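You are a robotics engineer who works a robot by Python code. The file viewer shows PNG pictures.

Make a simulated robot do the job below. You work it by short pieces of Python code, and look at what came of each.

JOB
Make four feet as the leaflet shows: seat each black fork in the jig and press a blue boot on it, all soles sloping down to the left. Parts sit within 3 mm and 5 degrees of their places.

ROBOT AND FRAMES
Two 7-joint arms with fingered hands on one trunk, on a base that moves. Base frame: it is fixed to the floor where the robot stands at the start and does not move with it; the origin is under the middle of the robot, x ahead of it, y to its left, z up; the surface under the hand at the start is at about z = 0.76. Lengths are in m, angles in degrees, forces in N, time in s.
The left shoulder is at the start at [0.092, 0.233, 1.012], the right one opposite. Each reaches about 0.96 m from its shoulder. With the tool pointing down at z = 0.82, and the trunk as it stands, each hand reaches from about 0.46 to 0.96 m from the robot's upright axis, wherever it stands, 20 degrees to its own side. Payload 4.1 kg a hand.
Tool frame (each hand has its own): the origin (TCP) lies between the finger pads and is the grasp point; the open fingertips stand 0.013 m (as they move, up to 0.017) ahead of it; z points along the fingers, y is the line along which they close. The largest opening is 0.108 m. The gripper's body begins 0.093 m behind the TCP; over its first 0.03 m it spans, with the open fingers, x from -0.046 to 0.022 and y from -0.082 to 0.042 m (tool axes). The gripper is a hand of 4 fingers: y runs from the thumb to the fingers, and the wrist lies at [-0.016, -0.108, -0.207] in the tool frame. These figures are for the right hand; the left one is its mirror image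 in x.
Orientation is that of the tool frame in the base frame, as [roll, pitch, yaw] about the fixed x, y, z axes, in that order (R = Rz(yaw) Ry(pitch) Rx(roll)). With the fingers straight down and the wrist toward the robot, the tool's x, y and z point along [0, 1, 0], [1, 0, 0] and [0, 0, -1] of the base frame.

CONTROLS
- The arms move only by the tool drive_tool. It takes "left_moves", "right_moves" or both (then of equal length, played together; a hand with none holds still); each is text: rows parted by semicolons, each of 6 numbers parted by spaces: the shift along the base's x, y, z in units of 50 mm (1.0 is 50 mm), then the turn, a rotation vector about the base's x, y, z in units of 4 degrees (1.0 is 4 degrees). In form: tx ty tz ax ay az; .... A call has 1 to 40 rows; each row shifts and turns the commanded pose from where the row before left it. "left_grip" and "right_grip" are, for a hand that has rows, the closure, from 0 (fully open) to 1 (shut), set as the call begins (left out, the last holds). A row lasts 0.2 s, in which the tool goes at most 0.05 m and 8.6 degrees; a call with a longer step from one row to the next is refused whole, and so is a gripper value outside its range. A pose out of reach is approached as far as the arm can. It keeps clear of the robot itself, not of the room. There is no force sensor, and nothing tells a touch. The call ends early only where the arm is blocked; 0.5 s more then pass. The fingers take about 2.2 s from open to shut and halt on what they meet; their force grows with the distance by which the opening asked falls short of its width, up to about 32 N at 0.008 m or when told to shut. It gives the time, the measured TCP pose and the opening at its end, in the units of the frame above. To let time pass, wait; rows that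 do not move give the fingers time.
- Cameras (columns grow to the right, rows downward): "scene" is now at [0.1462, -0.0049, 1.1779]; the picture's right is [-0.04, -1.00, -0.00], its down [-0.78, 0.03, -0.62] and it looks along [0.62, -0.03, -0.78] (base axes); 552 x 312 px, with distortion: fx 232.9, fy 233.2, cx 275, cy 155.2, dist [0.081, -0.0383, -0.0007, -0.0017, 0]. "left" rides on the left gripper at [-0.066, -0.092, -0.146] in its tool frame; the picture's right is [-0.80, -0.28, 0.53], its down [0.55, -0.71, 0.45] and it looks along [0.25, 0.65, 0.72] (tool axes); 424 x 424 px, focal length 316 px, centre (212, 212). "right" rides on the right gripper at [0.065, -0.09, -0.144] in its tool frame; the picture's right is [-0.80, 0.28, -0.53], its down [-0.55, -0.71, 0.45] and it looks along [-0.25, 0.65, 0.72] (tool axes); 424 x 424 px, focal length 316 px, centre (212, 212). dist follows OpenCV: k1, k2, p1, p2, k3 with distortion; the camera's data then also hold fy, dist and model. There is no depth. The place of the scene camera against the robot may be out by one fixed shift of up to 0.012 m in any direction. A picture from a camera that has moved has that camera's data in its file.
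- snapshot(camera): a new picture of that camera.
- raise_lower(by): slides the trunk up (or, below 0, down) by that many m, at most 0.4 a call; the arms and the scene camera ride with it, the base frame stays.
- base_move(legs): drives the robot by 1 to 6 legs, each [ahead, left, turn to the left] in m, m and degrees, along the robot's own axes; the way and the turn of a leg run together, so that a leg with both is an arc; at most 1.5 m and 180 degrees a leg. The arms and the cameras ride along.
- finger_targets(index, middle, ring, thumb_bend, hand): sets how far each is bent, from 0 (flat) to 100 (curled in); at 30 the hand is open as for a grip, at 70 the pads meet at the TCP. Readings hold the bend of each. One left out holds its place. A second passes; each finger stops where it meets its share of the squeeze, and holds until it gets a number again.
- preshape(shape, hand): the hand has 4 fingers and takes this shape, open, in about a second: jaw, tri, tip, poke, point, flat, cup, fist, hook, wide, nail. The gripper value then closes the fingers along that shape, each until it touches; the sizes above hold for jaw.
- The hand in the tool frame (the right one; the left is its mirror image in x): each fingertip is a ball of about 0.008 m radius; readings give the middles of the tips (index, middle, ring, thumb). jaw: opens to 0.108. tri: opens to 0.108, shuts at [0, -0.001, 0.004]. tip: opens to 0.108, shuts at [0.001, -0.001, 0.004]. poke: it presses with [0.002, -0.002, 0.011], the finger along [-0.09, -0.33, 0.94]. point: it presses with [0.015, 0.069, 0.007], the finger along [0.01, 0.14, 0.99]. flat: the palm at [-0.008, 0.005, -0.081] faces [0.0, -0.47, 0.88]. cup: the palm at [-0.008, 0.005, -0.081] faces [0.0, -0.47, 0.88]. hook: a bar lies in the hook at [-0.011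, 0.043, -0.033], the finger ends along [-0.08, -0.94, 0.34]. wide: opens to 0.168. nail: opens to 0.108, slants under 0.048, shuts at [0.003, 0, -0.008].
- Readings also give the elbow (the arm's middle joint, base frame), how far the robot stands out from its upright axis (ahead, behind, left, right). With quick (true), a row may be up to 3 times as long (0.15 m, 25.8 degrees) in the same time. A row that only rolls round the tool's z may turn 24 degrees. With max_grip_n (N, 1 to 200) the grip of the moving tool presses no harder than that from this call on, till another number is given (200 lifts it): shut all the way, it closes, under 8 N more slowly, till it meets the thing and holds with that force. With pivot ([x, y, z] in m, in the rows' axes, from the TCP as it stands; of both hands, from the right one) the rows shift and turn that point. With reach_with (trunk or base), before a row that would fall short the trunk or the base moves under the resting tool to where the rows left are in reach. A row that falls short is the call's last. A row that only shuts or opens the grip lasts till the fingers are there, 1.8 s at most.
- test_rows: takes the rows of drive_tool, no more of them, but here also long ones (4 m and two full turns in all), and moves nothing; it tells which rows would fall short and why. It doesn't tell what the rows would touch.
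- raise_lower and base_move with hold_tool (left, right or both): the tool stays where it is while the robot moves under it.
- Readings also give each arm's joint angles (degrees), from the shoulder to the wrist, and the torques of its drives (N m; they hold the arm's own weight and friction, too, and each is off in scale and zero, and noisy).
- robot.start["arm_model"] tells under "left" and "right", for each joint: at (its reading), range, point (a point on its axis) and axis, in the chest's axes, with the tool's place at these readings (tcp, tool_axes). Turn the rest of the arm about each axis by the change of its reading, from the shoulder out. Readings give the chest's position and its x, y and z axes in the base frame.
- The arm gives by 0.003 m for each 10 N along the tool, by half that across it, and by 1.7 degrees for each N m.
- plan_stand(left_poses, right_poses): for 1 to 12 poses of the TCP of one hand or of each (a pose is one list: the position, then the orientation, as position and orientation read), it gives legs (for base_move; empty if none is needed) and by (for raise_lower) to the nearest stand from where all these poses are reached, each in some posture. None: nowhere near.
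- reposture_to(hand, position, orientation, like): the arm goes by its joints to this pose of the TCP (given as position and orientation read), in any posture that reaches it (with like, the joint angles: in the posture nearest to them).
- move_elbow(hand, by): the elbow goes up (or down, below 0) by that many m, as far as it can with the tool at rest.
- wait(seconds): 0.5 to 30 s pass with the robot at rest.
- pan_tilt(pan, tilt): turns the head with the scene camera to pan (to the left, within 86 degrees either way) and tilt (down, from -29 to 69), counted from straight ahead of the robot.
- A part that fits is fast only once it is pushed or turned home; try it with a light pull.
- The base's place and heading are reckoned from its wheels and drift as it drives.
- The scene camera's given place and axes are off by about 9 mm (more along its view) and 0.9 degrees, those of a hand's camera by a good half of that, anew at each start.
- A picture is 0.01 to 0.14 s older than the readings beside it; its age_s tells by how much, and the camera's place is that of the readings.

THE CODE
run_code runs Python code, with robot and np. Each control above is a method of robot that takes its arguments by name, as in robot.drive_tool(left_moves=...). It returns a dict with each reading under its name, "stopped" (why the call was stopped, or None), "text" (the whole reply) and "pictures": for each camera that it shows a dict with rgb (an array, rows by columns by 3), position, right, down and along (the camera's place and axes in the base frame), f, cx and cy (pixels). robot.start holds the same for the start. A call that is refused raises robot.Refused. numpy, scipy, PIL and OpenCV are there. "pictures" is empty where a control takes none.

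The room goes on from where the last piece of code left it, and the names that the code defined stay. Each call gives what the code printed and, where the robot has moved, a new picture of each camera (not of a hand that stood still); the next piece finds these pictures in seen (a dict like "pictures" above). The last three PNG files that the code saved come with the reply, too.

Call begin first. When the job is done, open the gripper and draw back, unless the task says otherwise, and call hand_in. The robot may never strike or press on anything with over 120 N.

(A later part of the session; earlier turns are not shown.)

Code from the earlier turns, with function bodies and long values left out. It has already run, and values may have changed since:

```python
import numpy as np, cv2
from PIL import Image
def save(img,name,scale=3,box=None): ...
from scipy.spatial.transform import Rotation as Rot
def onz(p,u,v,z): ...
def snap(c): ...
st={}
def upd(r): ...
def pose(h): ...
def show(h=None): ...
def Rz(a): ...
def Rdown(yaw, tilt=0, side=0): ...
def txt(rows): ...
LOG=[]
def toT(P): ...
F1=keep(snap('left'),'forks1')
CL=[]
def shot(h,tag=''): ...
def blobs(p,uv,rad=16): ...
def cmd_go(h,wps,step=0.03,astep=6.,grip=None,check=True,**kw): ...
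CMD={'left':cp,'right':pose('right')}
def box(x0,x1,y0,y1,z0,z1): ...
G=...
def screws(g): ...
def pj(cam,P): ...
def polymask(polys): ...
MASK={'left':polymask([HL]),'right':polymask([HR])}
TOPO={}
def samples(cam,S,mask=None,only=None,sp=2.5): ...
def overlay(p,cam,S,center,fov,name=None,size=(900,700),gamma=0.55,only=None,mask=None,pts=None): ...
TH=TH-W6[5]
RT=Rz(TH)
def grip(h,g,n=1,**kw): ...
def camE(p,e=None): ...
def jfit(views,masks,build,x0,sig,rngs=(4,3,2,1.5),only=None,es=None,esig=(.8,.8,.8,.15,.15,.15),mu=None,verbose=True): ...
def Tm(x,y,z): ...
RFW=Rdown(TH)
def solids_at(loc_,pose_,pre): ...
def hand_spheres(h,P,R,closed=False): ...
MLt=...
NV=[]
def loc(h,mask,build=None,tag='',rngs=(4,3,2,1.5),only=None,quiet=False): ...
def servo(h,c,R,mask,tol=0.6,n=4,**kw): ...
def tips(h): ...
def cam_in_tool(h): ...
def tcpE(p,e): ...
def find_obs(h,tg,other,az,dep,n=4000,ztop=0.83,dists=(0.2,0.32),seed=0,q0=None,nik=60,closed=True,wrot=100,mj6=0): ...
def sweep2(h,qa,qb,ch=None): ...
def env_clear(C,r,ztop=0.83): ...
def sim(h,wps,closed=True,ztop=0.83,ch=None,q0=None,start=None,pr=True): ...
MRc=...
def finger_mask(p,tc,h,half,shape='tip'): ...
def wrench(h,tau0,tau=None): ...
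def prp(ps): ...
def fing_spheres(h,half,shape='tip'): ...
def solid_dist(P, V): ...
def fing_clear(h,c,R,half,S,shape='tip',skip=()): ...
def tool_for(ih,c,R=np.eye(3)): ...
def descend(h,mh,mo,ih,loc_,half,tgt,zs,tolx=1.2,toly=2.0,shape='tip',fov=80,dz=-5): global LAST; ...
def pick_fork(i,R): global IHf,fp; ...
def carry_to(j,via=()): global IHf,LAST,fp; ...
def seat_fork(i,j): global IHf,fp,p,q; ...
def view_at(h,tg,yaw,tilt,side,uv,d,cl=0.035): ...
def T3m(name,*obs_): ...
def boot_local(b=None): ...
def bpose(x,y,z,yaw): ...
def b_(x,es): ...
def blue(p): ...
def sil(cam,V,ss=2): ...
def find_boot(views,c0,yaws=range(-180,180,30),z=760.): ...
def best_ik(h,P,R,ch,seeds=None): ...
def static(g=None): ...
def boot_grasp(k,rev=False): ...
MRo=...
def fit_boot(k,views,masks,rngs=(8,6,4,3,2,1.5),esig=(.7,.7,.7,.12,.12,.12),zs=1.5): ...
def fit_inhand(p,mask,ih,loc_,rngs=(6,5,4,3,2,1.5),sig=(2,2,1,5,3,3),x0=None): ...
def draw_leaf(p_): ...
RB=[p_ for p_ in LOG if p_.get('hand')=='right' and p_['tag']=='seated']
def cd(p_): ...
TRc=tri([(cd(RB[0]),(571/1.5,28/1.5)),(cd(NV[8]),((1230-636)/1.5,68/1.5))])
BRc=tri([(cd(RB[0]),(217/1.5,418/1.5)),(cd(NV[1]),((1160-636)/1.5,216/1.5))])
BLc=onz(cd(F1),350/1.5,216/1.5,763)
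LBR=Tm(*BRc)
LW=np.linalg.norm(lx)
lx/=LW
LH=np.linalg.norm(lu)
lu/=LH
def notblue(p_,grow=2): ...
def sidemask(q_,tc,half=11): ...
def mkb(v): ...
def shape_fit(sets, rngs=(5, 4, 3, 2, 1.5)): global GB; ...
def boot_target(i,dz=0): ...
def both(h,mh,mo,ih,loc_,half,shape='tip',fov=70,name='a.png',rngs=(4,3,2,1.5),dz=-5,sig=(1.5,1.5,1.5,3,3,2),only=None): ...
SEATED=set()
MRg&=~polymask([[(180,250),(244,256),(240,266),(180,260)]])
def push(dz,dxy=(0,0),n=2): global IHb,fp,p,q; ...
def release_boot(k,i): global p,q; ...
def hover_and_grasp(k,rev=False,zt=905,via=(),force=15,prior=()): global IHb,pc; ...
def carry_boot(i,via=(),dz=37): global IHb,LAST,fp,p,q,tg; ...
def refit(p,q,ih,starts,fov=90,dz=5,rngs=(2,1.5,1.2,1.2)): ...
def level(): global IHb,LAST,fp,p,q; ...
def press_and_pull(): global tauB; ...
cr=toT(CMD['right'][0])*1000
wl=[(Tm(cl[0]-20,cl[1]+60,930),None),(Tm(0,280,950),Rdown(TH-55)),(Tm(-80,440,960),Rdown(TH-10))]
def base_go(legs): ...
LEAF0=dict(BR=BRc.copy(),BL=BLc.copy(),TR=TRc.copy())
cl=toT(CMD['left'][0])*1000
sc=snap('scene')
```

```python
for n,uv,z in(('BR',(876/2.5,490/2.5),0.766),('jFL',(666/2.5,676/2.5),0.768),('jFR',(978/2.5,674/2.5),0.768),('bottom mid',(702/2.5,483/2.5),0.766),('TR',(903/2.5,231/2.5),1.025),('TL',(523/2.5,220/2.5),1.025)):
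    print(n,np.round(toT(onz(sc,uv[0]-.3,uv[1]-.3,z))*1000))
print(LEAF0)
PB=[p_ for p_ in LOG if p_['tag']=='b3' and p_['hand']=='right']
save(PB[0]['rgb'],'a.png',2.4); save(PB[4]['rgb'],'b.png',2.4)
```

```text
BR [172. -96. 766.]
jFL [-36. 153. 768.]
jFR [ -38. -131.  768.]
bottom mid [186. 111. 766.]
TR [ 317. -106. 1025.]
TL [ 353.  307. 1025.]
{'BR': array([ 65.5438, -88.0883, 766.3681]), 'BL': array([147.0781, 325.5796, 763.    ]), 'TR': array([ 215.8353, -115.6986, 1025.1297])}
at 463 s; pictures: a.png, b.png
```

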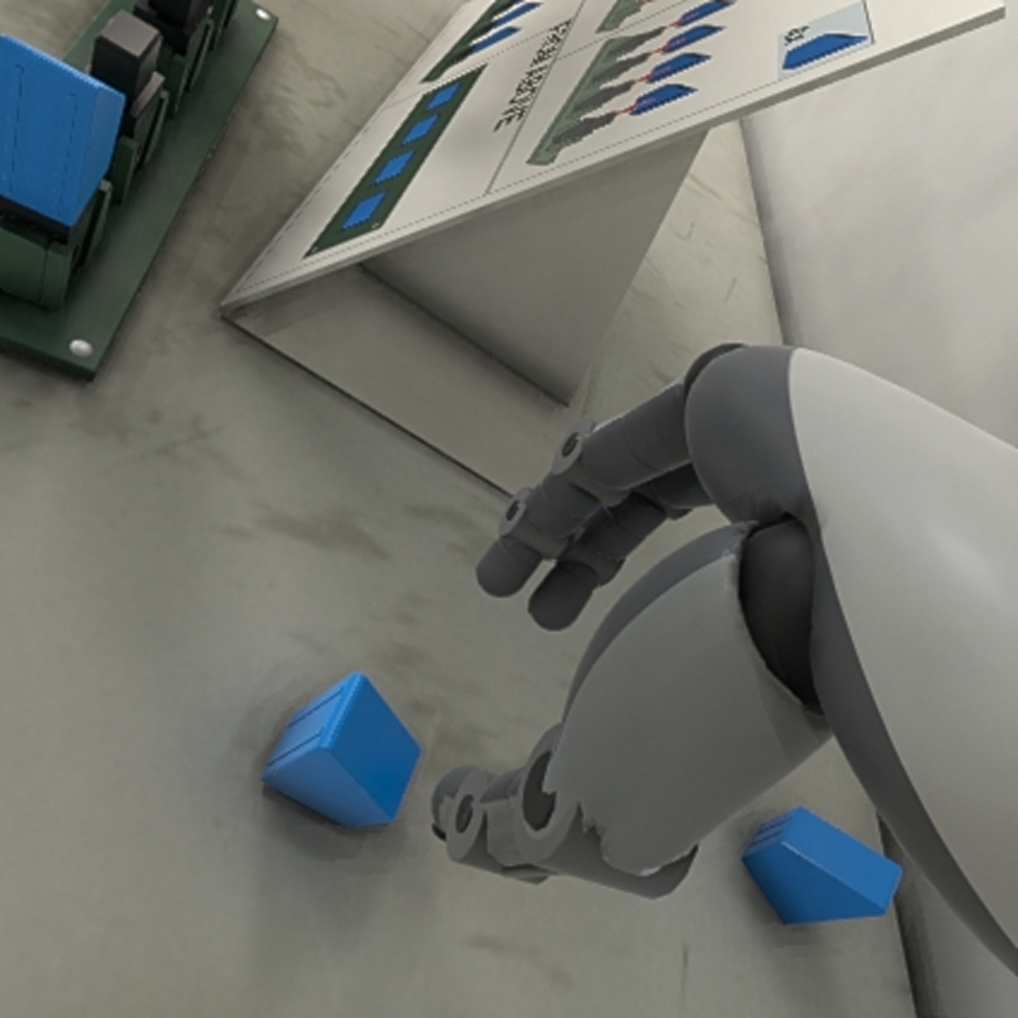

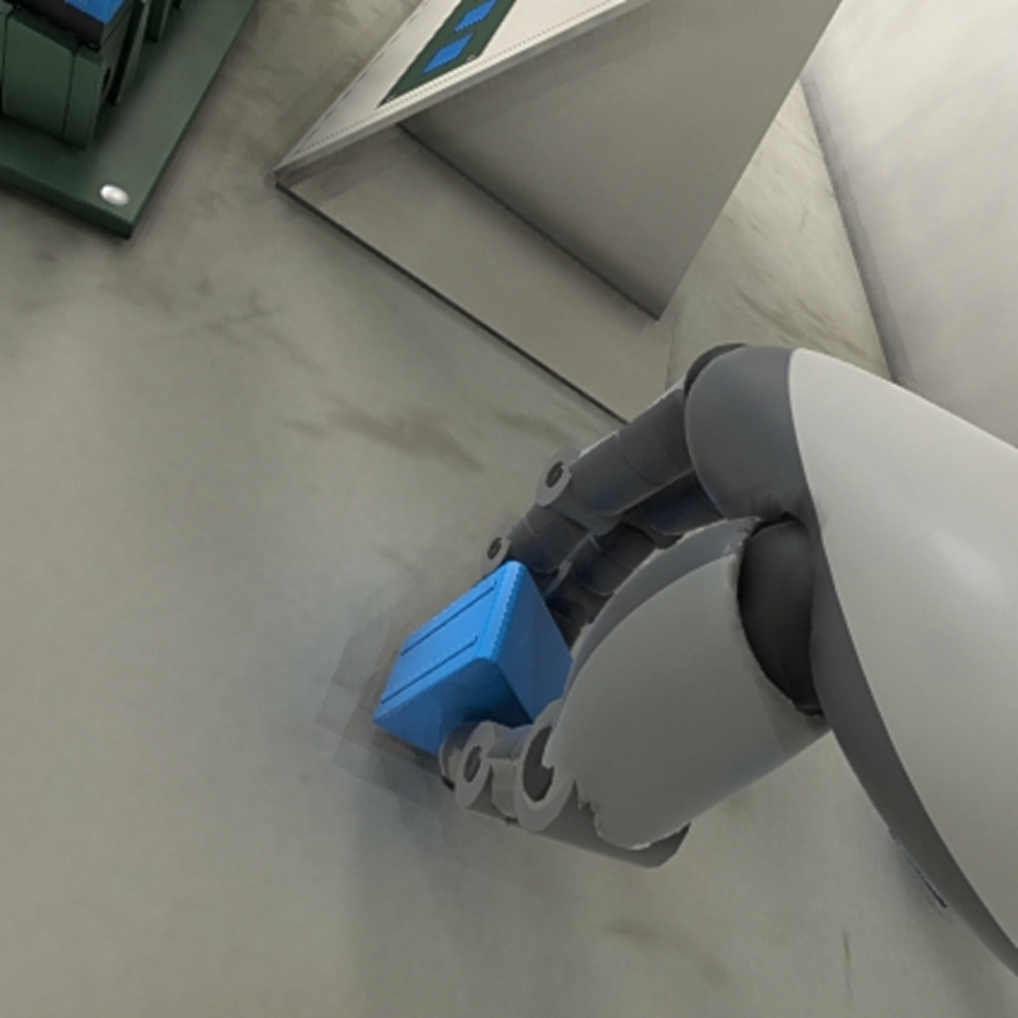

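```python
GLf=dict(w=421.6,h=300.5,t=5.,a=30.,bd=200.,bt=3.)
def leaf_local(g=None):
    g=g or GLf; a=np.radians(g['a']); u=np.array([np.sin(a),0,np.cos(a)]); n=np.array([np.cos(a),0,-np.sin(a)]); o=np.array([0,0,5.])
    pan=np.array([o+u*s+n*t+[0,y,0] for s in(0,g['h']) for t in(0,g['t']) for y in(0,g['w'])])
    return {'Lpan':pan,'Lbase':box(2,g['bd'],0,g['w'],0,g['bt'])}
LP0=bpose(65.5,-88.1,761.,-11.15)
OV=[PB[0],PB[4],RB[0],RB[1],NV[8],NV[1],F1,CL[0],CL[2],NV[2]]; OM=[MRo,MRg|blue(PB[4]),MRc,MRc,MASK['right'],MLt,MASK['left'],MASK['left'],MASK['left'],MLt]
OM[2]=OM[2]|polymask([[(0,0),(175,0),(175,210),(0,210)]]); OM[3]=OM[3]|polymask([[(0,0),(230,0),(230,210),(0,210)]])
LK=['w','h','t','a','bd']
def b_(x,es):
    g=dict(GLf); g.update(zip(LK,x[3:])); return solids_at(leaf_local(g),bpose(x[0],x[1],761.,x[2]),'')
x,es,sd=jfit(OV,OM,b_,np.r_[65.5,-88.1,-11.15,[GLf[k] for k in LK]],np.array([3,3,1,5,5,1,1,15.]),rngs=(6,4,3,2),es=[p_.get('e',np.zeros(6)) for p_ in OV])
GLf.update(zip(LK,x[3:])); LP0=bpose(x[0],x[1],761.,x[2]); S=b_(x,es)
Image.fromarray(np.hstack([overlay(OV[i],camE(OV[i],es[i]),S,[160,-90,850],330,size=(700,700),gamma=0.9,mask=OM[i])['rgb'] for i in(0,2)])).save('a.png')
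LPn=bpose(180,-107,761.,-4.)
def set_leaf(ps):
    global LBR,lx,lu,LW,LH
    a=np.radians(GLf['a']); LBR=Tm(*(ps[0]+[0,0,5])); lx=RT@ps[1][:,1]; lu=RT@ps[1]@[np.sin(a),0,np.cos(a)]; LW=GLf['w']/1000; LH=GLf['h']/1000
set_leaf(LPn)
wps=[(Tm(60,-210,940),Rdown(TH+45))]; sim('right',wps,ztop=0.866)
```

```text
fit n 1784 med 0.11 x [ 66.63 -87.61 -10.91 421.1  300.79   0.07  30.19 197.81] sd [0.36 0.4  0.07 0.78 0.58 0.12 0.08 1.41] 
  e [[ 0.18  0.48  0.41  0.01 -0.03 -0.14]
 [ 0.34  0.62  0.93  0.09 -0.02 -0.1 ]
 [ 0.82 -0.23 -0.15  0.06  0.01  0.05]
 [ 0.65 -0.2  -0.03  0.03  0.03 -0.03]
 [-0.68  0.23 -0.26 -0.01  0.04  0.02]
 [-0.11 -0.05 -0.06  0.05 -0.   -0.04]
 [-0.07 -0.18 -0.09 -0.    0.02 -0.03]
 [ 0.14 -0.44 -0.1   0.04  0.03 -0.11]
 [-0.54  0.65 -0.33  0.07  0.03  0.03]
 [-0.8  -0.91 -0.6   0.    0.1  -0.11]]
  seg hand clr 0.092 arm clr 0.072 err 0.0000 j6 -41..-36 [ 56. 104. -62. 137.  93. -37.   4.]
at 463 s; pictures: a.png
```

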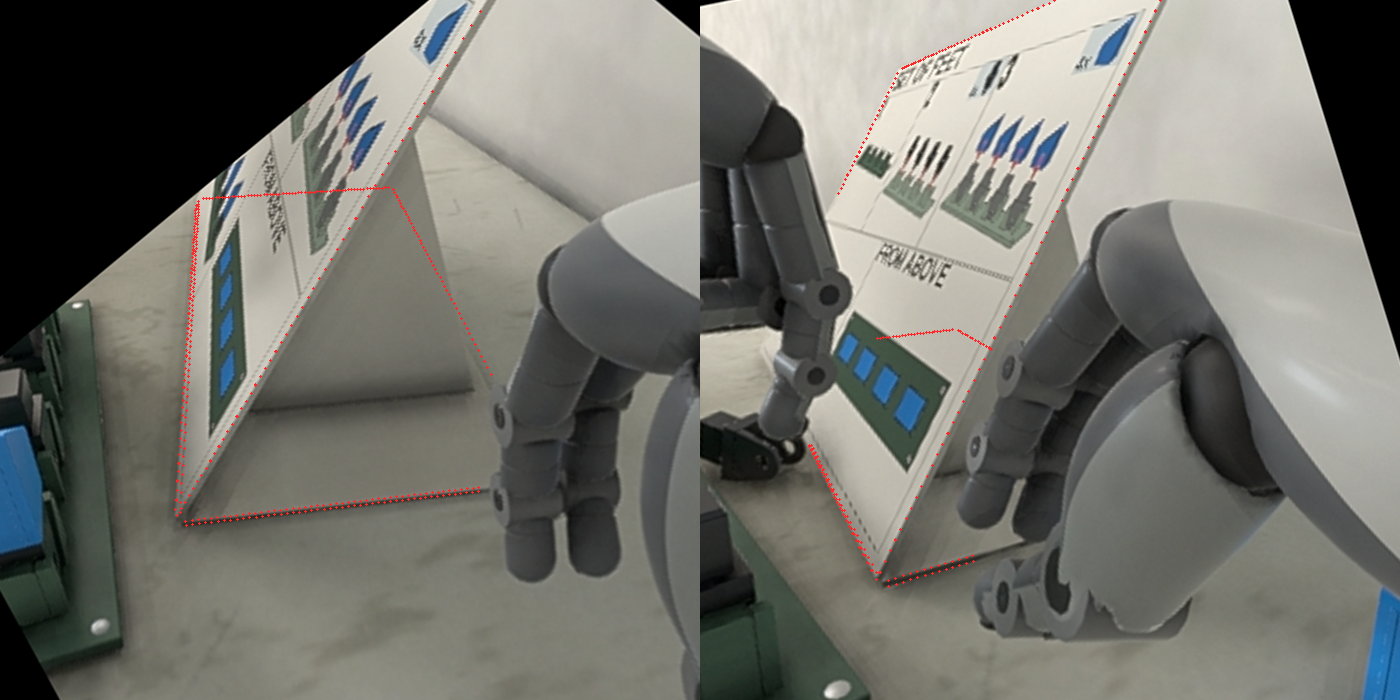

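```python
GLf['t']=5.; LP0=bpose(66.3,-87.6,761.,-10.9)
for k in('Lpan','Lbase'): TOPO.pop(k,None)
cmd_go('right',wps,step=0.02); pa=shot('right','reloc'); show('right')
def screw_obs(p_):
    out=[]
    for k,P in screws(G).items():
        cam=camE(p_)
        if (P-cam[0])@cam[1][:,2]<50: continue
        uv=pj(cam,P)[0]; b=blobs(p_,uv,18)
        if b is not None: out.append((k,P,b[0])); print(k,np.round(b[0]-uv,1))
    return out
screw_obs(pa)
S=static(); S.update(solids_at(leaf_local(),LPn,''))
overlay(pa,camE(pa),S,[80,-90,800],380,'a.png',size=(1100,900),gamma=0.8,mask=MRo);
```

```text
right T [  59.5 -211.9  942.5] err [-0.5 -1.9  2.5] [ 0.42 -0.   -0.03] w 0.0487
right [0.509, -0.255, 0.9425] [179.7, -0.3, 145.2] w 0.0487 q [58.3, 105.4, -64.4, 137.9, 94.9, -36.3, 2.4] elb [0.2027, -0.5707, 1.2422]
base [-0.0196, 0.0076, 9.0] chest [-0.0186, 0.007, 1.1254] out [0.623, 0.289, 0.508, 0.687] t 465.5
jBL [-0.3 -0.6]
jBR [-0.9 -5.2]
at 466 s; pictures: scene, right, a.png
```

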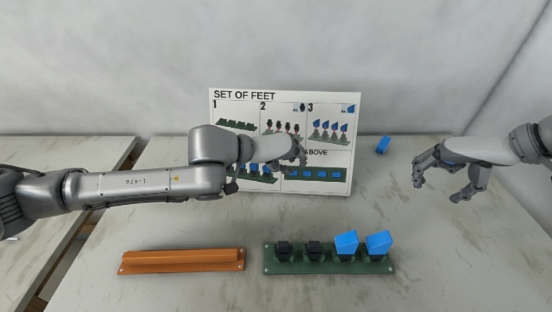

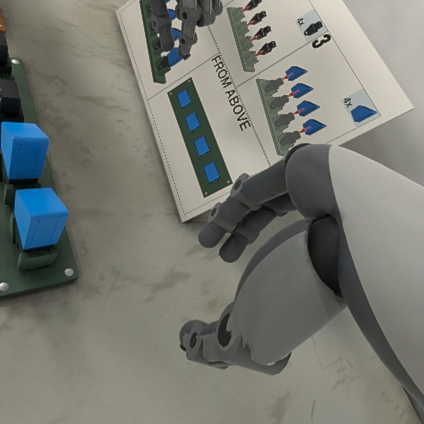

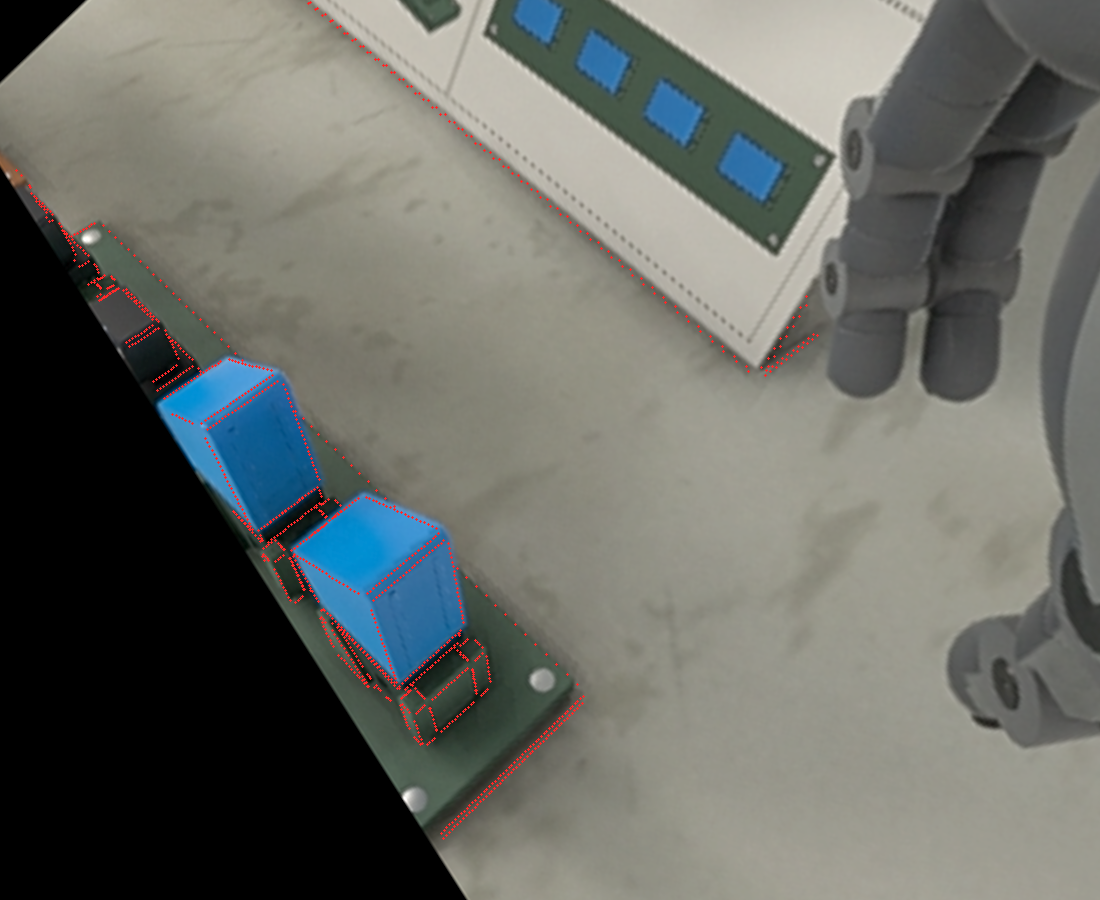

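```python
def fit_leaf(views,masks,ps,rngs=(8,6,4,3,2)):
    yw=np.degrees(np.arctan2(ps[1][1,0],ps[1][0,0]))
    def b(x,es):
        S=static(); S.update(solids_at(leaf_local(),bpose(x[0],x[1],761.,x[2]),'')); return S
    x,es,sd=jfit(views,masks,b,np.r_[ps[0][:2],yw],np.array([10,10,3.]),rngs=rngs,esig=(1.5,1.5,1,.15,.15,.2),only=lambda k:k!='Lbase' and(k[0]!='b' or k in SEATED))
    for p_,e in zip(views,es): p_['e']=e
    return bpose(x[0],x[1],761.,x[2]),b(x,es)
pb=shot('left','leaf')
LPn,S=fit_leaf([pa,pb],[MRo|polymask([[(140,0),(230,0),(230,70),(140,70)]]),MLt],LPn); set_leaf(LPn)
Image.fromarray(np.hstack([overlay(p_,camE(p_,p_['e']),S,[230,-40,850],420,size=(700,700),gamma=0.9,mask=m_)['rgb'] for p_,m_ in((pa,MRo),(pb,MLt))])).save('a.png')
def edge_pose(h,ps,out=0.,up=125.,inset=25.,tilt=40.,front=0.):
    a=np.radians(GLf['a']); u=np.array([np.sin(a),0,np.cos(a)]); n=np.array([np.cos(a),0,-np.sin(a)]); s=1 if h=='right' else -1
    P=np.array([0,0,5.])+u*up+n*(2.5-front)+[0,inset if h=='right' else GLf['w']-inset,0]
    z=np.array([0,s,0])*np.cos(np.radians(tilt))-u*np.sin(np.radians(tilt)); R=np.c_[np.cross(n,z),n,z]
    P=P-z*3.5+n*1.5-np.array([0,s,0])*out
    return Tm(*(ps[0]+ps[1]@P)),RT@ps[1]@R
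def lerp_ps(a,b,t):
    ya,yb=[np.degrees(np.arctan2(x[1][1,0],x[1][0,0])) for x in(a,b)]; c=a[0]*(1-t)+b[0]*t; return bpose(*c,ya*(1-t)+yb*t)
WR=[edge_pose('right',LPn,out=90,front=30),edge_pose('right',LPn,out=70),edge_pose('right',LPn),edge_pose('right',LP0)]
WL=[(Tm(130,220,930),CMD['left'][1]),edge_pose('left',LPn,out=40,front=120),edge_pose('left',LPn,out=100,front=60),edge_pose('left',LPn,out=80),edge_pose('left',LPn),edge_pose('left',LP0)]
for h,W in(('right',WR),('left',WL)):
    print(h,[np.round(toT(w[0])*1000) for w in W]); sim(h,W,ztop=0.866)
```

```text
fit n 762 med 0.19 x [ 182.46 -105.01   -3.85] sd [0.64 0.52 0.15] 
  e [[-1.15 -1.66  0.64  0.04 -0.16  0.04]
 [-0.25 -0.47  0.25 -0.02  0.01 -0.03]]
right [array([ 219., -175.,  889.]), array([ 247., -157.,  874.]), array([251., -87., 874.]), array([137., -78., 874.])]
  seg hand clr 0.048 arm clr 0.074 err 0.0000 j6 -47..-39 [ 60.  77. -65.  96. 118. -47.  51.]
  seg hand clr 0.040 arm clr 0.125 err 0.0000 j6 -47..-47 [ 61.  71. -66.  91. 116. -47.  51.]
  seg hand clr 0.014 arm clr 0.115 err 0.0000 j6 -44..-42 [ 64.  68. -70.  97. 108. -42.  63.]
  seg hand clr -0.016 arm clr 0.091 err 0.0000 j6 -36..-30 [ 56.  82. -73. 126.  78. -30.  98.]
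left [array([130., 220., 930.]), array([176., 335., 934.]), array([231., 392., 904.]), array([282., 368., 874.]), array([277., 288., 874.]), array([208., 291., 874.])]
  seg hand clr 0.068 arm clr 0.108 err 0.0000 j6 -20..-10 [ 57.  73. -71. 133.  60. -10.   3.]
  seg hand clr 0.056 arm clr 0.133 err 0.0000 j6 -45..-14 [ 63.  78. -64. 114. 108. -45.  68.]
  seg hand clr 0.057 arm clr 0.212 err 0.0000 j6 -52..-48 [ 60.  73. -61.  97. 116. -52.  52.]
  seg hand clr 0.048 arm clr 0.184 err 0.0000 j6 -53..-52 [ 62.  63. -62.  85. 114. -53.  48.]
  seg hand clr 0.014 arm clr 0.115 err 0.0000 j6 -50..-47 [ 65.  59. -66.  91. 106. -47.  61.]
  seg hand clr -0.011 arm clr 0.128 err 0.0000 j6 -47..-47 [ 62.  65. -66. 103. 108. -47.  58.]
at 466 s; pictures: a.png
```

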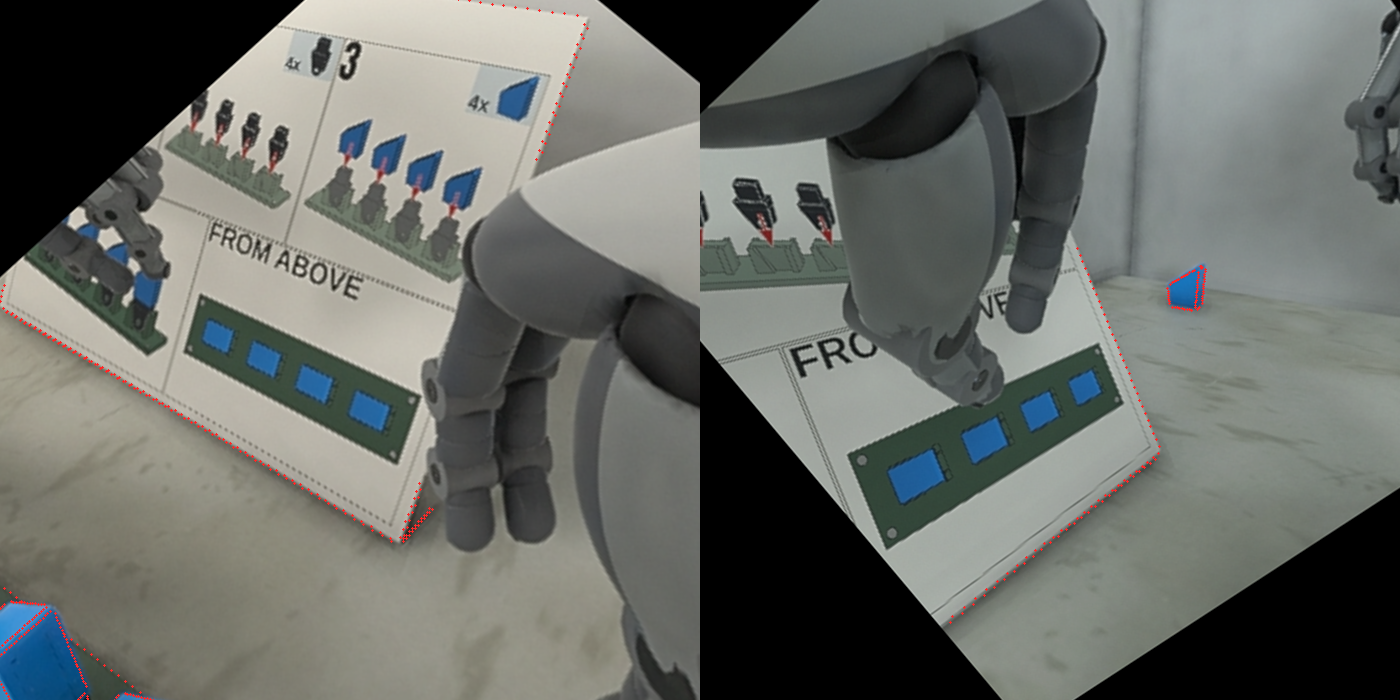

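```python
import inspect
s=snap('scene')
print(LP0,LPn)
```

```text
(array([ 66.3, -87.6, 761. ]), array([[ 0.982 ,  0.1891,  0.    ],
       [-0.1891,  0.982 , -0.    ],
       [-0.    ,  0.    ,  1.    ]])) (array([ 182.4641, -105.0119,  761.    ]), array([[ 0.9977,  0.0671,  0.    ],
       [-0.0671,  0.9977, -0.    ],
       [-0.    ,  0.    ,  1.    ]]))
at 466 s; pictures: none, as the robot has not moved
```

```python
save(s['rgb'],'a.png',scale=2.5)
for nm,W in (('WR',WR),('WL',WL)):
    print(nm)
    for P,R in W:
        print(np.round(toT(P)*1000,1), None if R is None else np.round(Rot.from_matrix(RT.T@R).as_euler('xyz',degrees=True),1))
print(GLf)
sim('right',WR,ztop=0.866); print(); sim('left',WL,ztop=0.866)
show()
```

```text
WR
[ 219.4 -175.3  889.1] [-137.8  -41.5   55.2]
[ 246.6 -157.1  874. ] [-137.8  -41.5   55.2]
[251.3 -87.3 874. ] [-137.8  -41.5   55.2]
[136.8 -78.4 874. ] [-137.8  -41.5   48.2]
WL
[130. 220. 930.] [148.8 -12.2  14.9]
[175.7 335.2 934.3] [-137.8   41.5  117.1]
[231.5 391.6 904.1] [-137.8   41.5  117.1]
[281.9 368.2 874. ] [-137.8   41.5  117.1]
[276.5 288.3 874. ] [-137.8   41.5  117.1]
[207.9 291.2 874. ] [-137.8   41.5  110. ]
{'w': np.float64(421.0956759474216), 'h': np.float64(300.7914888813265), 't': 5.0, 'a': np.float64(30.194429556834883), 'bd': np.float64(197.81377475100498), 'bt': 3.0}
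  seg hand clr 0.048 arm clr 0.074 err 0.0000 j6 -47..-39 [ 60.  77. -65.  96. 118. -47.  51.]
  seg hand clr 0.040 arm clr 0.125 err 0.0000 j6 -47..-47 [ 61.  71. -66.  91. 116. -47.  51.]
  seg hand clr 0.014 arm clr 0.115 err 0.0000 j6 -44..-42 [ 64.  68. -70.  97. 108. -42.  63.]
  seg hand clr -0.016 arm clr 0.091 err 0.0000 j6 -36..-30 [ 56.  82. -73. 126.  78. -30.  98.]

  seg hand clr 0.068 arm clr 0.108 err 0.0000 j6 -20..-10 [ 57.  73. -71. 133.  60. -10.   3.]
  seg hand clr 0.056 arm clr 0.133 err 0.0000 j6 -45..-14 [ 63.  78. -64. 114. 108. -45.  68.]
  seg hand clr 0.057 arm clr 0.212 err 0.0000 j6 -52..-48 [ 60.  73. -61.  97. 116. -52.  52.]
  seg hand clr 0.048 arm clr 0.184 err 0.0000 j6 -53..-52 [ 62.  63. -62.  85. 114. -53.  48.]
  seg hand clr 0.014 arm clr 0.115 err 0.0000 j6 -50..-47 [ 65.  59. -66.  91. 106. -47.  61.]
  seg hand clr -0.011 arm clr 0.128 err 0.0000 j6 -47..-47 [ 62.  65. -66. 103. 108. -47.  58.]
left [0.5688, 0.0405, 0.9007] [148.8, -12.2, 25.6] w 0.0164 q [57.1, 46.4, -70.1, 119.1, 35.7, -23.3, 21.9] elb [0.2907, 0.5098, 1.0136]
right [0.509, -0.255, 0.9425] [179.7, -0.3, 145.2] w 0.0487 q [58.3, 105.4, -64.4, 137.9, 94.9, -36.3, 2.4] elb [0.2027, -0.5707, 1.2422]
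base [-0.0196, 0.0076, 9.0] chest [-0.0186, 0.007, 1.1254] out [0.623, 0.289, 0.508, 0.687] t 465.5
at 466 s; pictures: a.png
```

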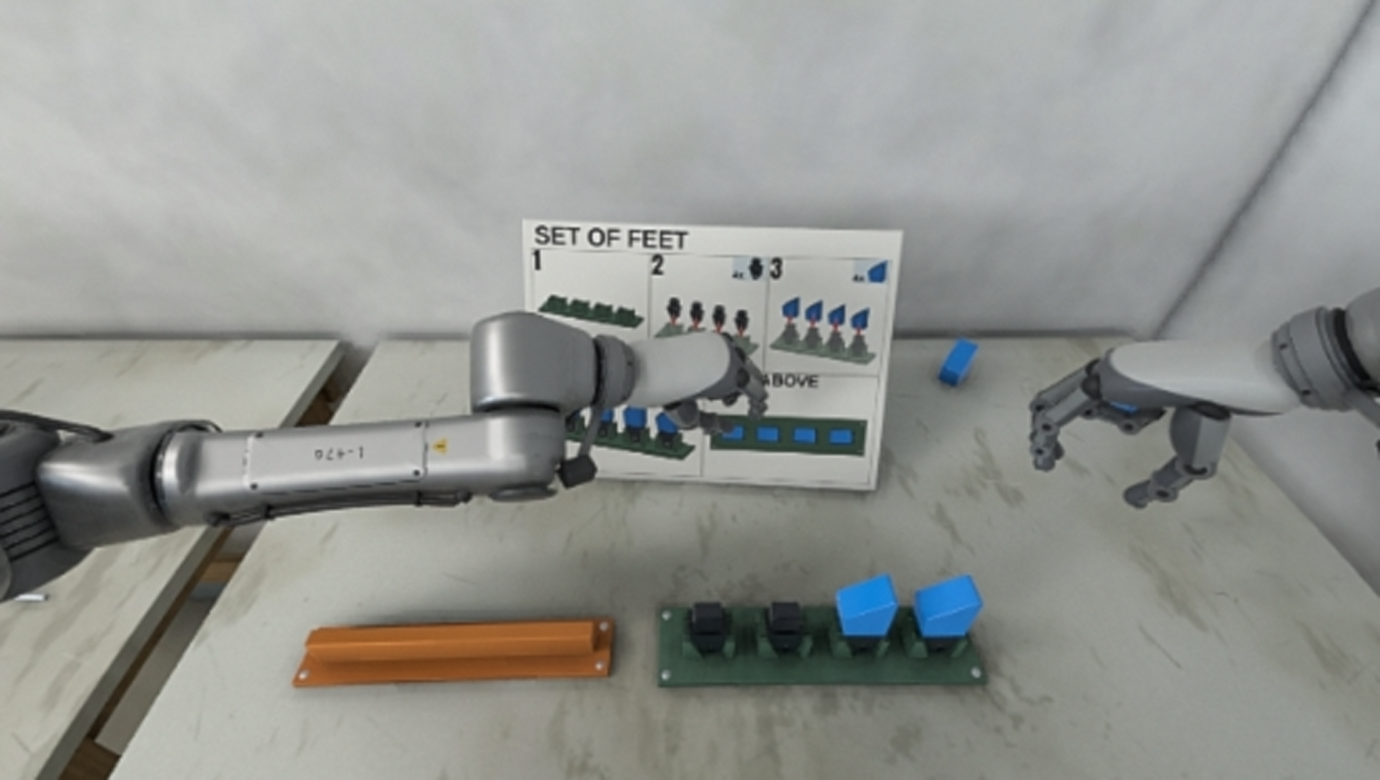

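```python
cmd_go('left',WL[:1],step=0.025)
cmd_go('left',WL[1:3],step=0.025,astep=5)
show()
```

```text
left T [123.2 219.7 932.7] err [-6.8 -0.3  2.7] [-0.05  0.01  0.47] w 0.0164
left T [226.9 392.5 903.8] err [-4.6  0.9 -0.3] [ 0.35  0.56 -0.22] w 0.0164
left [0.5664, 0.3695, 0.9038] [-137.4, 40.9, 127.4] w 0.0164 q [65.2, 75.2, -68.9, 98.7, 119.4, -48.3, 50.5] elb [0.188, 0.6045, 1.146]
right [0.5093, -0.2556, 0.9418] [179.7, -0.2, 145.2] w 0.0487 q [59.4, 105.5, -65.6, 137.9, 95.0, -36.2, 2.4] elb [0.2016, -0.5692, 1.2388]
base [-0.0196, 0.0076, 9.0] chest [-0.0181, 0.0084, 1.1251] out [0.715, 0.289, 0.631, 0.685] t 473.6
at 474 s; pictures: scene, left
```

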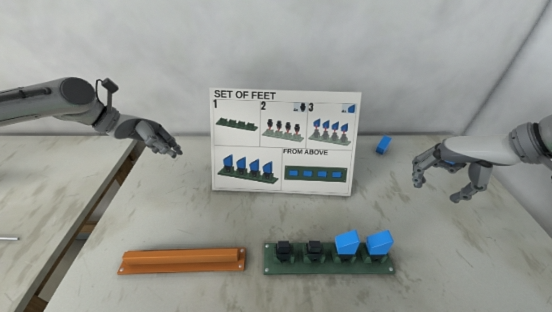

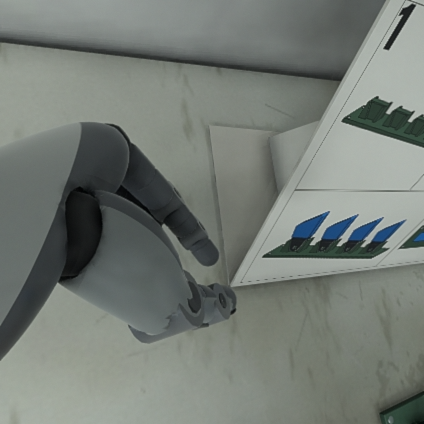

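```python
CMD['left']=pose('left')
upd(robot.preshape(shape='tri',hand='left')); grip('left',0.5,max_grip_n=10); tips('left')
cmd_go('left',WL[3:4],step=0.02)
cmd_go('right',WR[:2],step=0.025,astep=5,grip=0.5,max_grip_n=10); tips('right')
pl=shot('left'); pr_=shot('right')
```

```text
w 0.0529 [50.0, 50.0, 95.0, 50.0] [[-8.9, 34.4, 4.4], [10.3, 33.7, 4.0], [3.0, -33.4, 2.6]]
left T [282.3 367.3 874.8] err [ 0.4 -0.9  0.8] [ 0.2  -0.03  0.08] w 0.0534
right T [ 245.1 -158.5  875.8] err [-1.5 -1.4  1.8] [ 0.21 -0.29 -0.15] w 0.0535
   w 0.0535 [50.0, 50.0, 95.0, 50.0] [[9.1, 34.1, 4.4], [-9.8, 34.8, 4.3], [-2.1, -34.2, 3.7]]
at 482 s; pictures: scene, right, left
```

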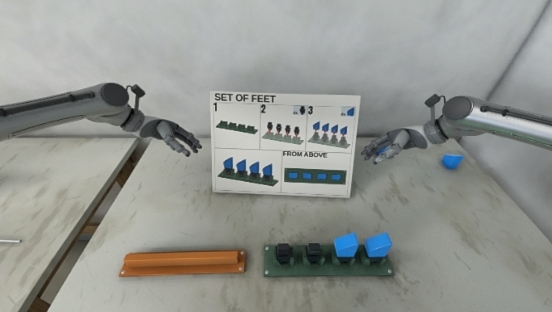

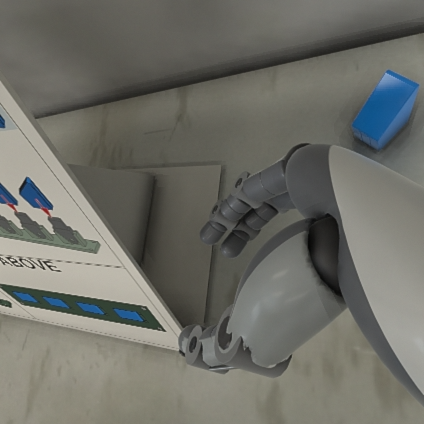

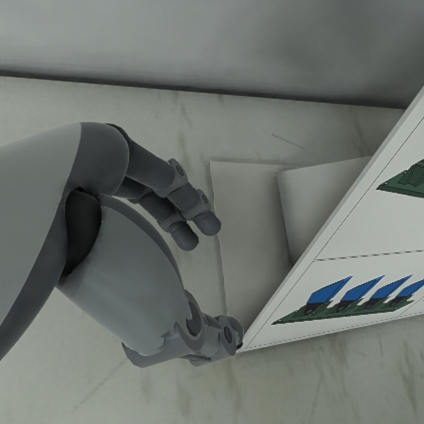

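```python
print(MRo.shape,MRo.dtype,MRo.mean())
MLo=MRo[:,::-1].copy()
ps,S=fit_leaf([pl,pr_],[MLo,MRo],LPn)
print(ps[0],np.degrees(np.arctan2(ps[1][1,0],ps[1][0,0])))
def simple_ov(p,S,mask,name):
    im=cv2.resize(p['rgb'],None,fx=2,fy=2,interpolation=cv2.INTER_CUBIC)
    A,uv=samples(camE(p,p['e']),S,mask,None,sp=3.)
    for x in uv: cv2.circle(im,(int(round(x[0]*2+.5)),int(round(x[1]*2+.5))),1,(255,40,40),-1)
    return im
Image.fromarray(np.hstack([simple_ov(pl,S,MLo,''),simple_ov(pr_,S,MRo,'')])).save('a.png')
```

```text
(424, 424) bool 0.24022672659309363
fit n 185 med 0.09 x [ 183.97 -105.38   -3.85] sd [1.31 1.18 0.17] 
  e [[ 1.13  0.71 -0.25 -0.05  0.1   0.04]
 [-1.17 -0.71 -0.01  0.03  0.06  0.13]]
[ 183.9708 -105.3777  761.    ] -3.8518154228782446
at 482 s; pictures: a.png
```

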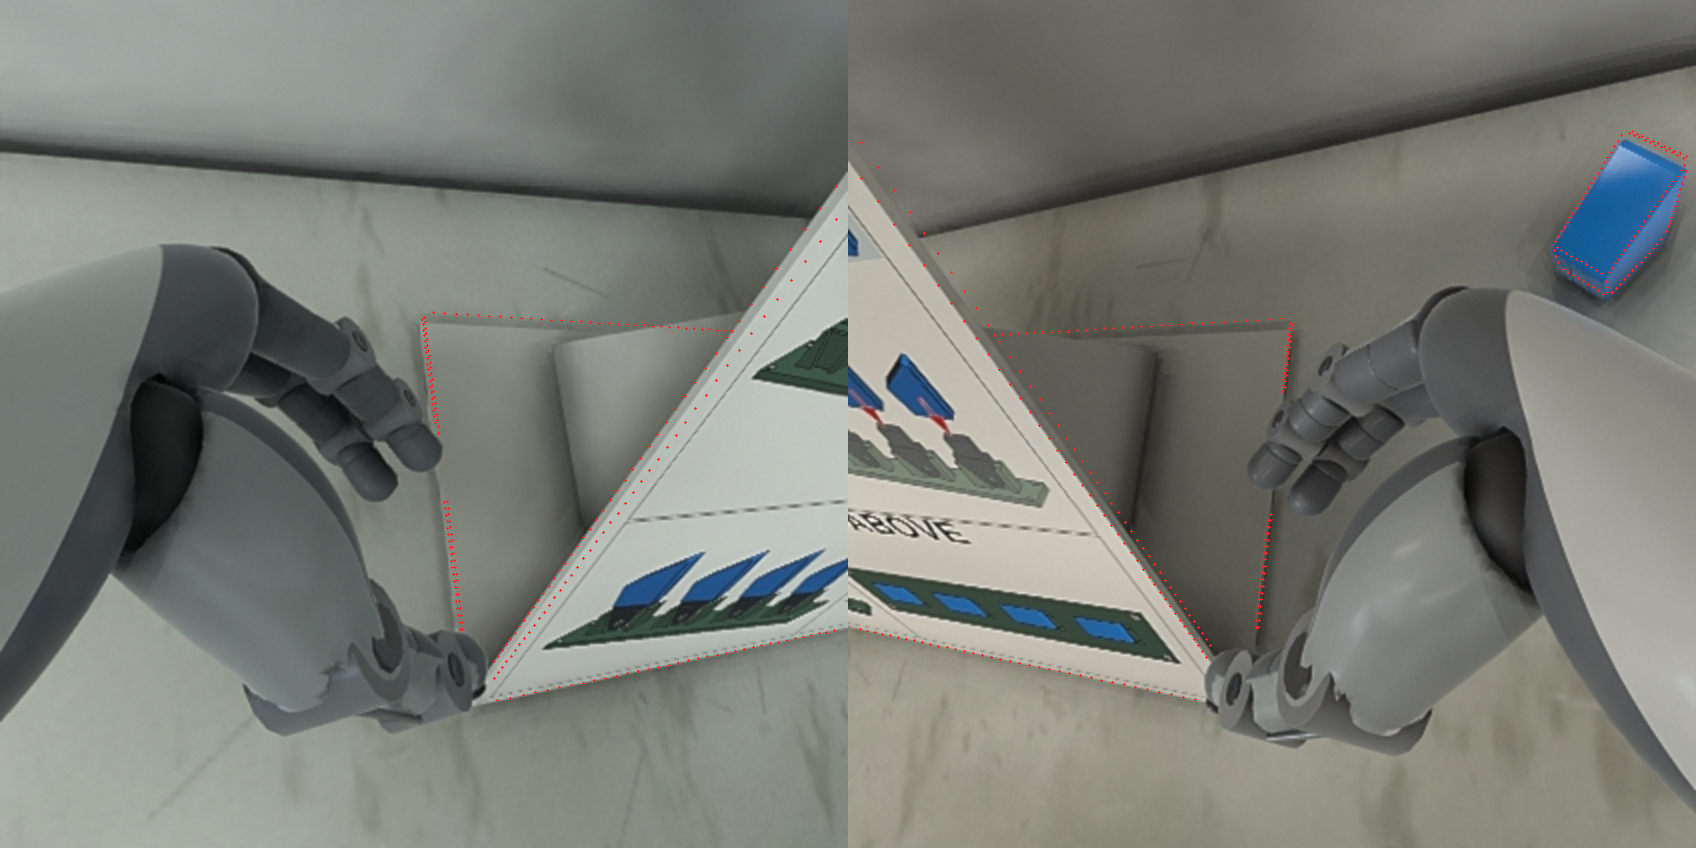

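```python
def both_go(WLs,WRs,n,lg=None,rg=None,**kw):
    """one straight segment for both hands in n rows"""
    rows={}
    for h,(P1,R1) in (('left',WLs),('right',WRs)):
        P0,R0=CMD[h]; rv=Rot.from_matrix(R1@R0.T).as_rotvec(degrees=True)
        rows[h]=[np.r_[(P1-P0)/n/0.05,rv/n/4]]*n
    a=dict(left_moves=txt(rows['left']),right_moves=txt(rows['right']))
    t=robot.test_rows(**a)['text']
    if 'every row' not in t: raise RuntimeError(t)
    if lg is not None: a['left_grip']=lg
    if rg is not None: a['right_grip']=rg
    r=upd(robot.drive_tool(**a,**kw))
    for h,W in (('left',WLs),('right',WRs)):
        CMD[h]=(np.array(W[0]),W[1]); p,R=pose(h)
        print(h,'T',np.round(toT(p)*1000,1),'err',np.round((p-CMD[h][0])@RT*1000,1),np.round(Rot.from_matrix(R@CMD[h][1].T).as_rotvec(degrees=True)@RT,2),'w',st[h+'_width'])
    if r.get('stopped'): raise RuntimeError(r['stopped'])
    return r
LPn=ps
both_go(edge_pose('left',LPn,inset=22),edge_pose('right',LPn,inset=22),8)
```

```text
left T [278.5 289.7 872.4] err [ 0.3 -1.3 -1.6] [ 0.35 -0.12  0.22] w 0.0534
right T [252.4 -93.2 875.7] err [-0.2 -2.5  1.7] [ 0.09 -0.29 -0.11] w 0.0535
at 484 s; pictures: scene, right, left
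```

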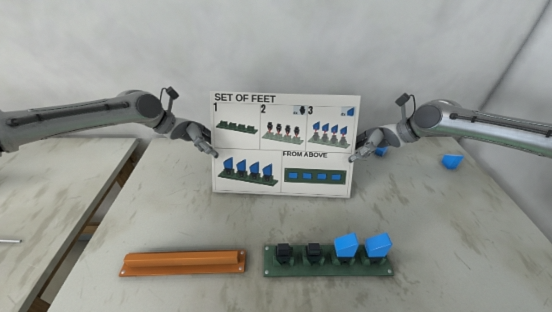

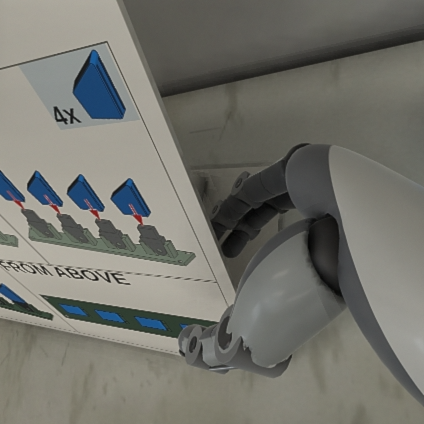

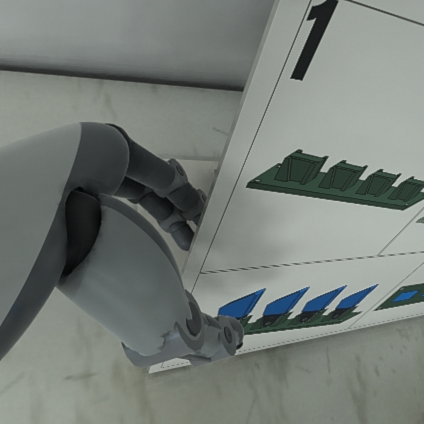

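```python
z='0 0 0 0 0 0'
upd(robot.drive_tool(left_moves=z,right_moves=z,left_grip=0.85,right_grip=0.85,max_grip_n=10)); tips('left'); tips('right')
TAU={h:np.array(st[h+'_joint torques']) for h in('left','right')}
upd(robot.drive_tool(left_moves=z,right_moves=z,left_grip=1.0,right_grip=1.0,max_grip_n=10)); tips('left'); tips('right')
print([wrench(h,TAU[h]) for h in TAU]); show()
```

```text
w 0.0169 [65.0, 64.0, 95.0, 64.0] [[-9.3, 15.2, 4.3], [10.1, 16.4, 4.5], [-0.1, -16.9, 2.8]]
   w 0.0173 [69.0, 68.0, 97.0, 63.0] [[8.8, 11.5, 3.2], [-9.6, 12.4, 2.0], [1.3, -10.4, 1.0]]
   w 0.0003 [71.0, 71.0, 98.0, 69.0] [[-8.9, 4.9, 4.2], [8.7, 5.8, 4.2], [-1.4, -8.6, 2.9]]
   w 0.0026 [70.0, 71.0, 100.0, 67.0] [[9.0, 4.9, 3.3], [-10.3, 4.3, 3.5], [1.3, -9.7, 2.1]]
[array([ 1.9, -1.4, -1.8]), array([-0.7,  0.7, -0.1])]
left [0.6353, 0.2778, 0.8727] [-138.4, 41.2, 127.0] w 0.0003 q [68.1, 60.6, -72.9, 92.4, 109.0, -43.0, 60.1] elb [0.2653, 0.558, 1.1213]
right [0.6782, -0.1038, 0.8755] [-138.0, -41.7, 65.4] w 0.0026 q [63.9, 68.6, -70.9, 97.8, 108.2, -40.4, 62.5] elb [0.3875, -0.4666, 1.1292]
base [-0.0196, 0.0076, 9.0] chest [-0.017, 0.0083, 1.1357] out [0.766, 0.289, 0.57, 0.611] t 487.8
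at 488 s; pictures: scene, right, left
```

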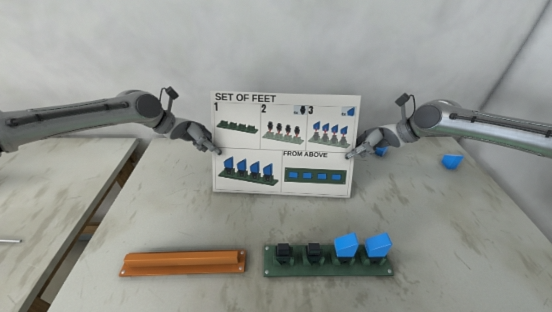

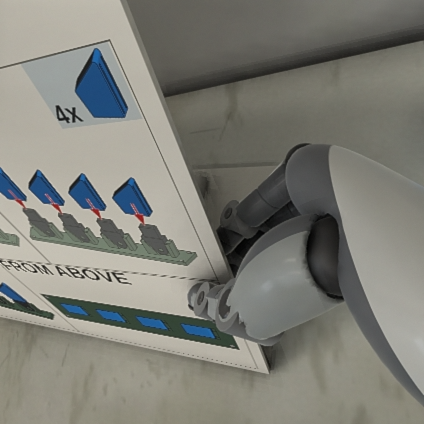

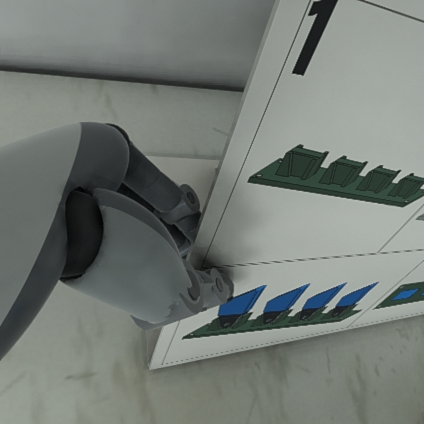

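```python
def slide(t,n):
    ps=lerp_ps(LPn,LP0,t)
    both_go(edge_pose('left',ps,inset=22),edge_pose('right',ps,inset=22),n)
    print([wrench(h,TAU[h]) for h in TAU]); tips('left'); tips('right')
slide(0.2,7)
```

```text
left T [264.4 291.  875.1] err [-0.  -1.1  1.1] [ 0.38 -0.19  0.59] w 0.0004
right T [229.1 -90.7 876.7] err [-0.3 -1.9  2.7] [ 0.04 -0.17 -0.03] w 0.0028
[array([ 0. , -2.1,  0.2]), array([ 0.7,  2. , -1.6])]
   w 0.0004 [71.0, 71.0, 100.0, 69.0] [[-8.9, 4.9, 4.2], [8.7, 5.8, 4.2], [-1.5, -10.1, 2.8]]
   w 0.0028 [71.0, 71.0, 100.0, 67.0] [[9.5, 4.2, 3.4], [-10.3, 4.3, 3.5], [1.3, -9.7, 2.1]]
at 490 s; pictures: scene, right, left
```

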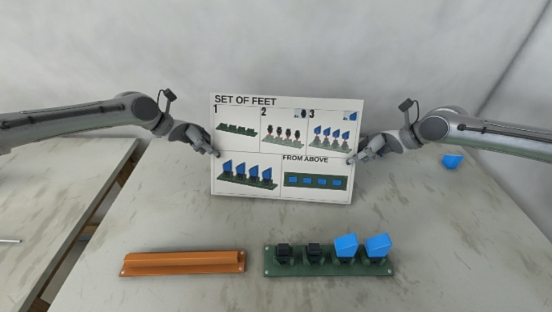

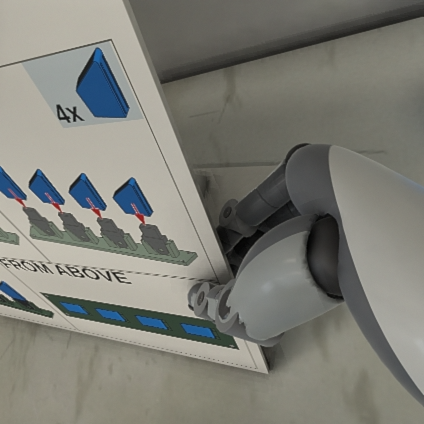

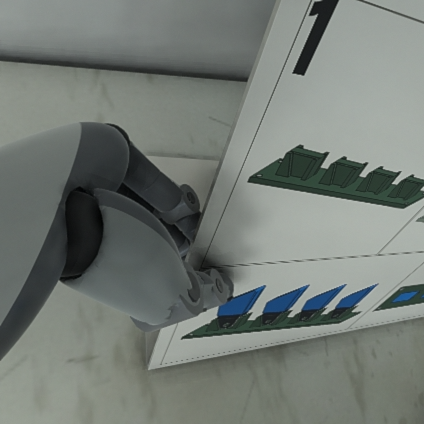

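```python
def jigclr(h,P,R):
    C,r=hand_spheres(h,P,R,False); T=toT(C)
    q=np.maximum(np.maximum(np.array([-0.03,-0.15,0])-T,T-np.array([0.03,0.15,0.866])),0); return (np.linalg.norm(q,axis=1)-r).min()
c=[jigclr(h,*edge_pose(h,LP0,inset=22)) for h in('left','right')]; print(c)
assert min(c)>0.03
slide(0.6,12); slide(1.0,12)
```

```text
[np.float64(0.18912134947980808), np.float64(0.053424004779719356)]
left T [236.  292.8 873.4] err [-0.6 -0.8 -0.6] [ 0.41 -0.03  0.18] w 0.0003
right T [182.5 -87.4 875.3] err [-0.3 -2.3  1.3] [ 0.01 -0.53  0.12] w 0.0018
[array([ 1.8,  1.7, -1.2]), array([-0.4, -0.4, -6.8])]
   w 0.0003 [71.0, 71.0, 100.0, 69.0] [[-8.9, 4.9, 4.2], [9.7, 4.2, 2.6], [-1.5, -10.1, 2.8]]
   w 0.0018 [71.0, 71.0, 100.0, 67.0] [[9.5, 4.2, 3.4], [-9.0, 5.4, 3.6], [1.3, -9.7, 2.1]]
left T [208.1 293.  874.4] err [-0.4 -1.2  0.4] [0.35 0.09 0.47] w 0.0009
right T [135.5 -83.5 876.1] err [-0.7 -2.1  2.1] [-0.2  -0.28  0.31] w 0.0022
[array([ 0.1, -1.1, -1.1]), array([ 0.3,  2.9, -4.1])]
   w 0.0009 [71.0, 71.0, 100.0, 69.0] [[-8.9, 4.9, 4.2], [9.7, 4.2, 2.6], [-1.5, -10.1, 2.8]]
   w 0.0022 [71.0, 71.0, 100.0, 67.0] [[9.5, 4.2, 3.4], [-10.1, 4.2, 2.8], [1.0, -11.0, 2.3]]
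at 495 s; pictures: scene, right, left
```

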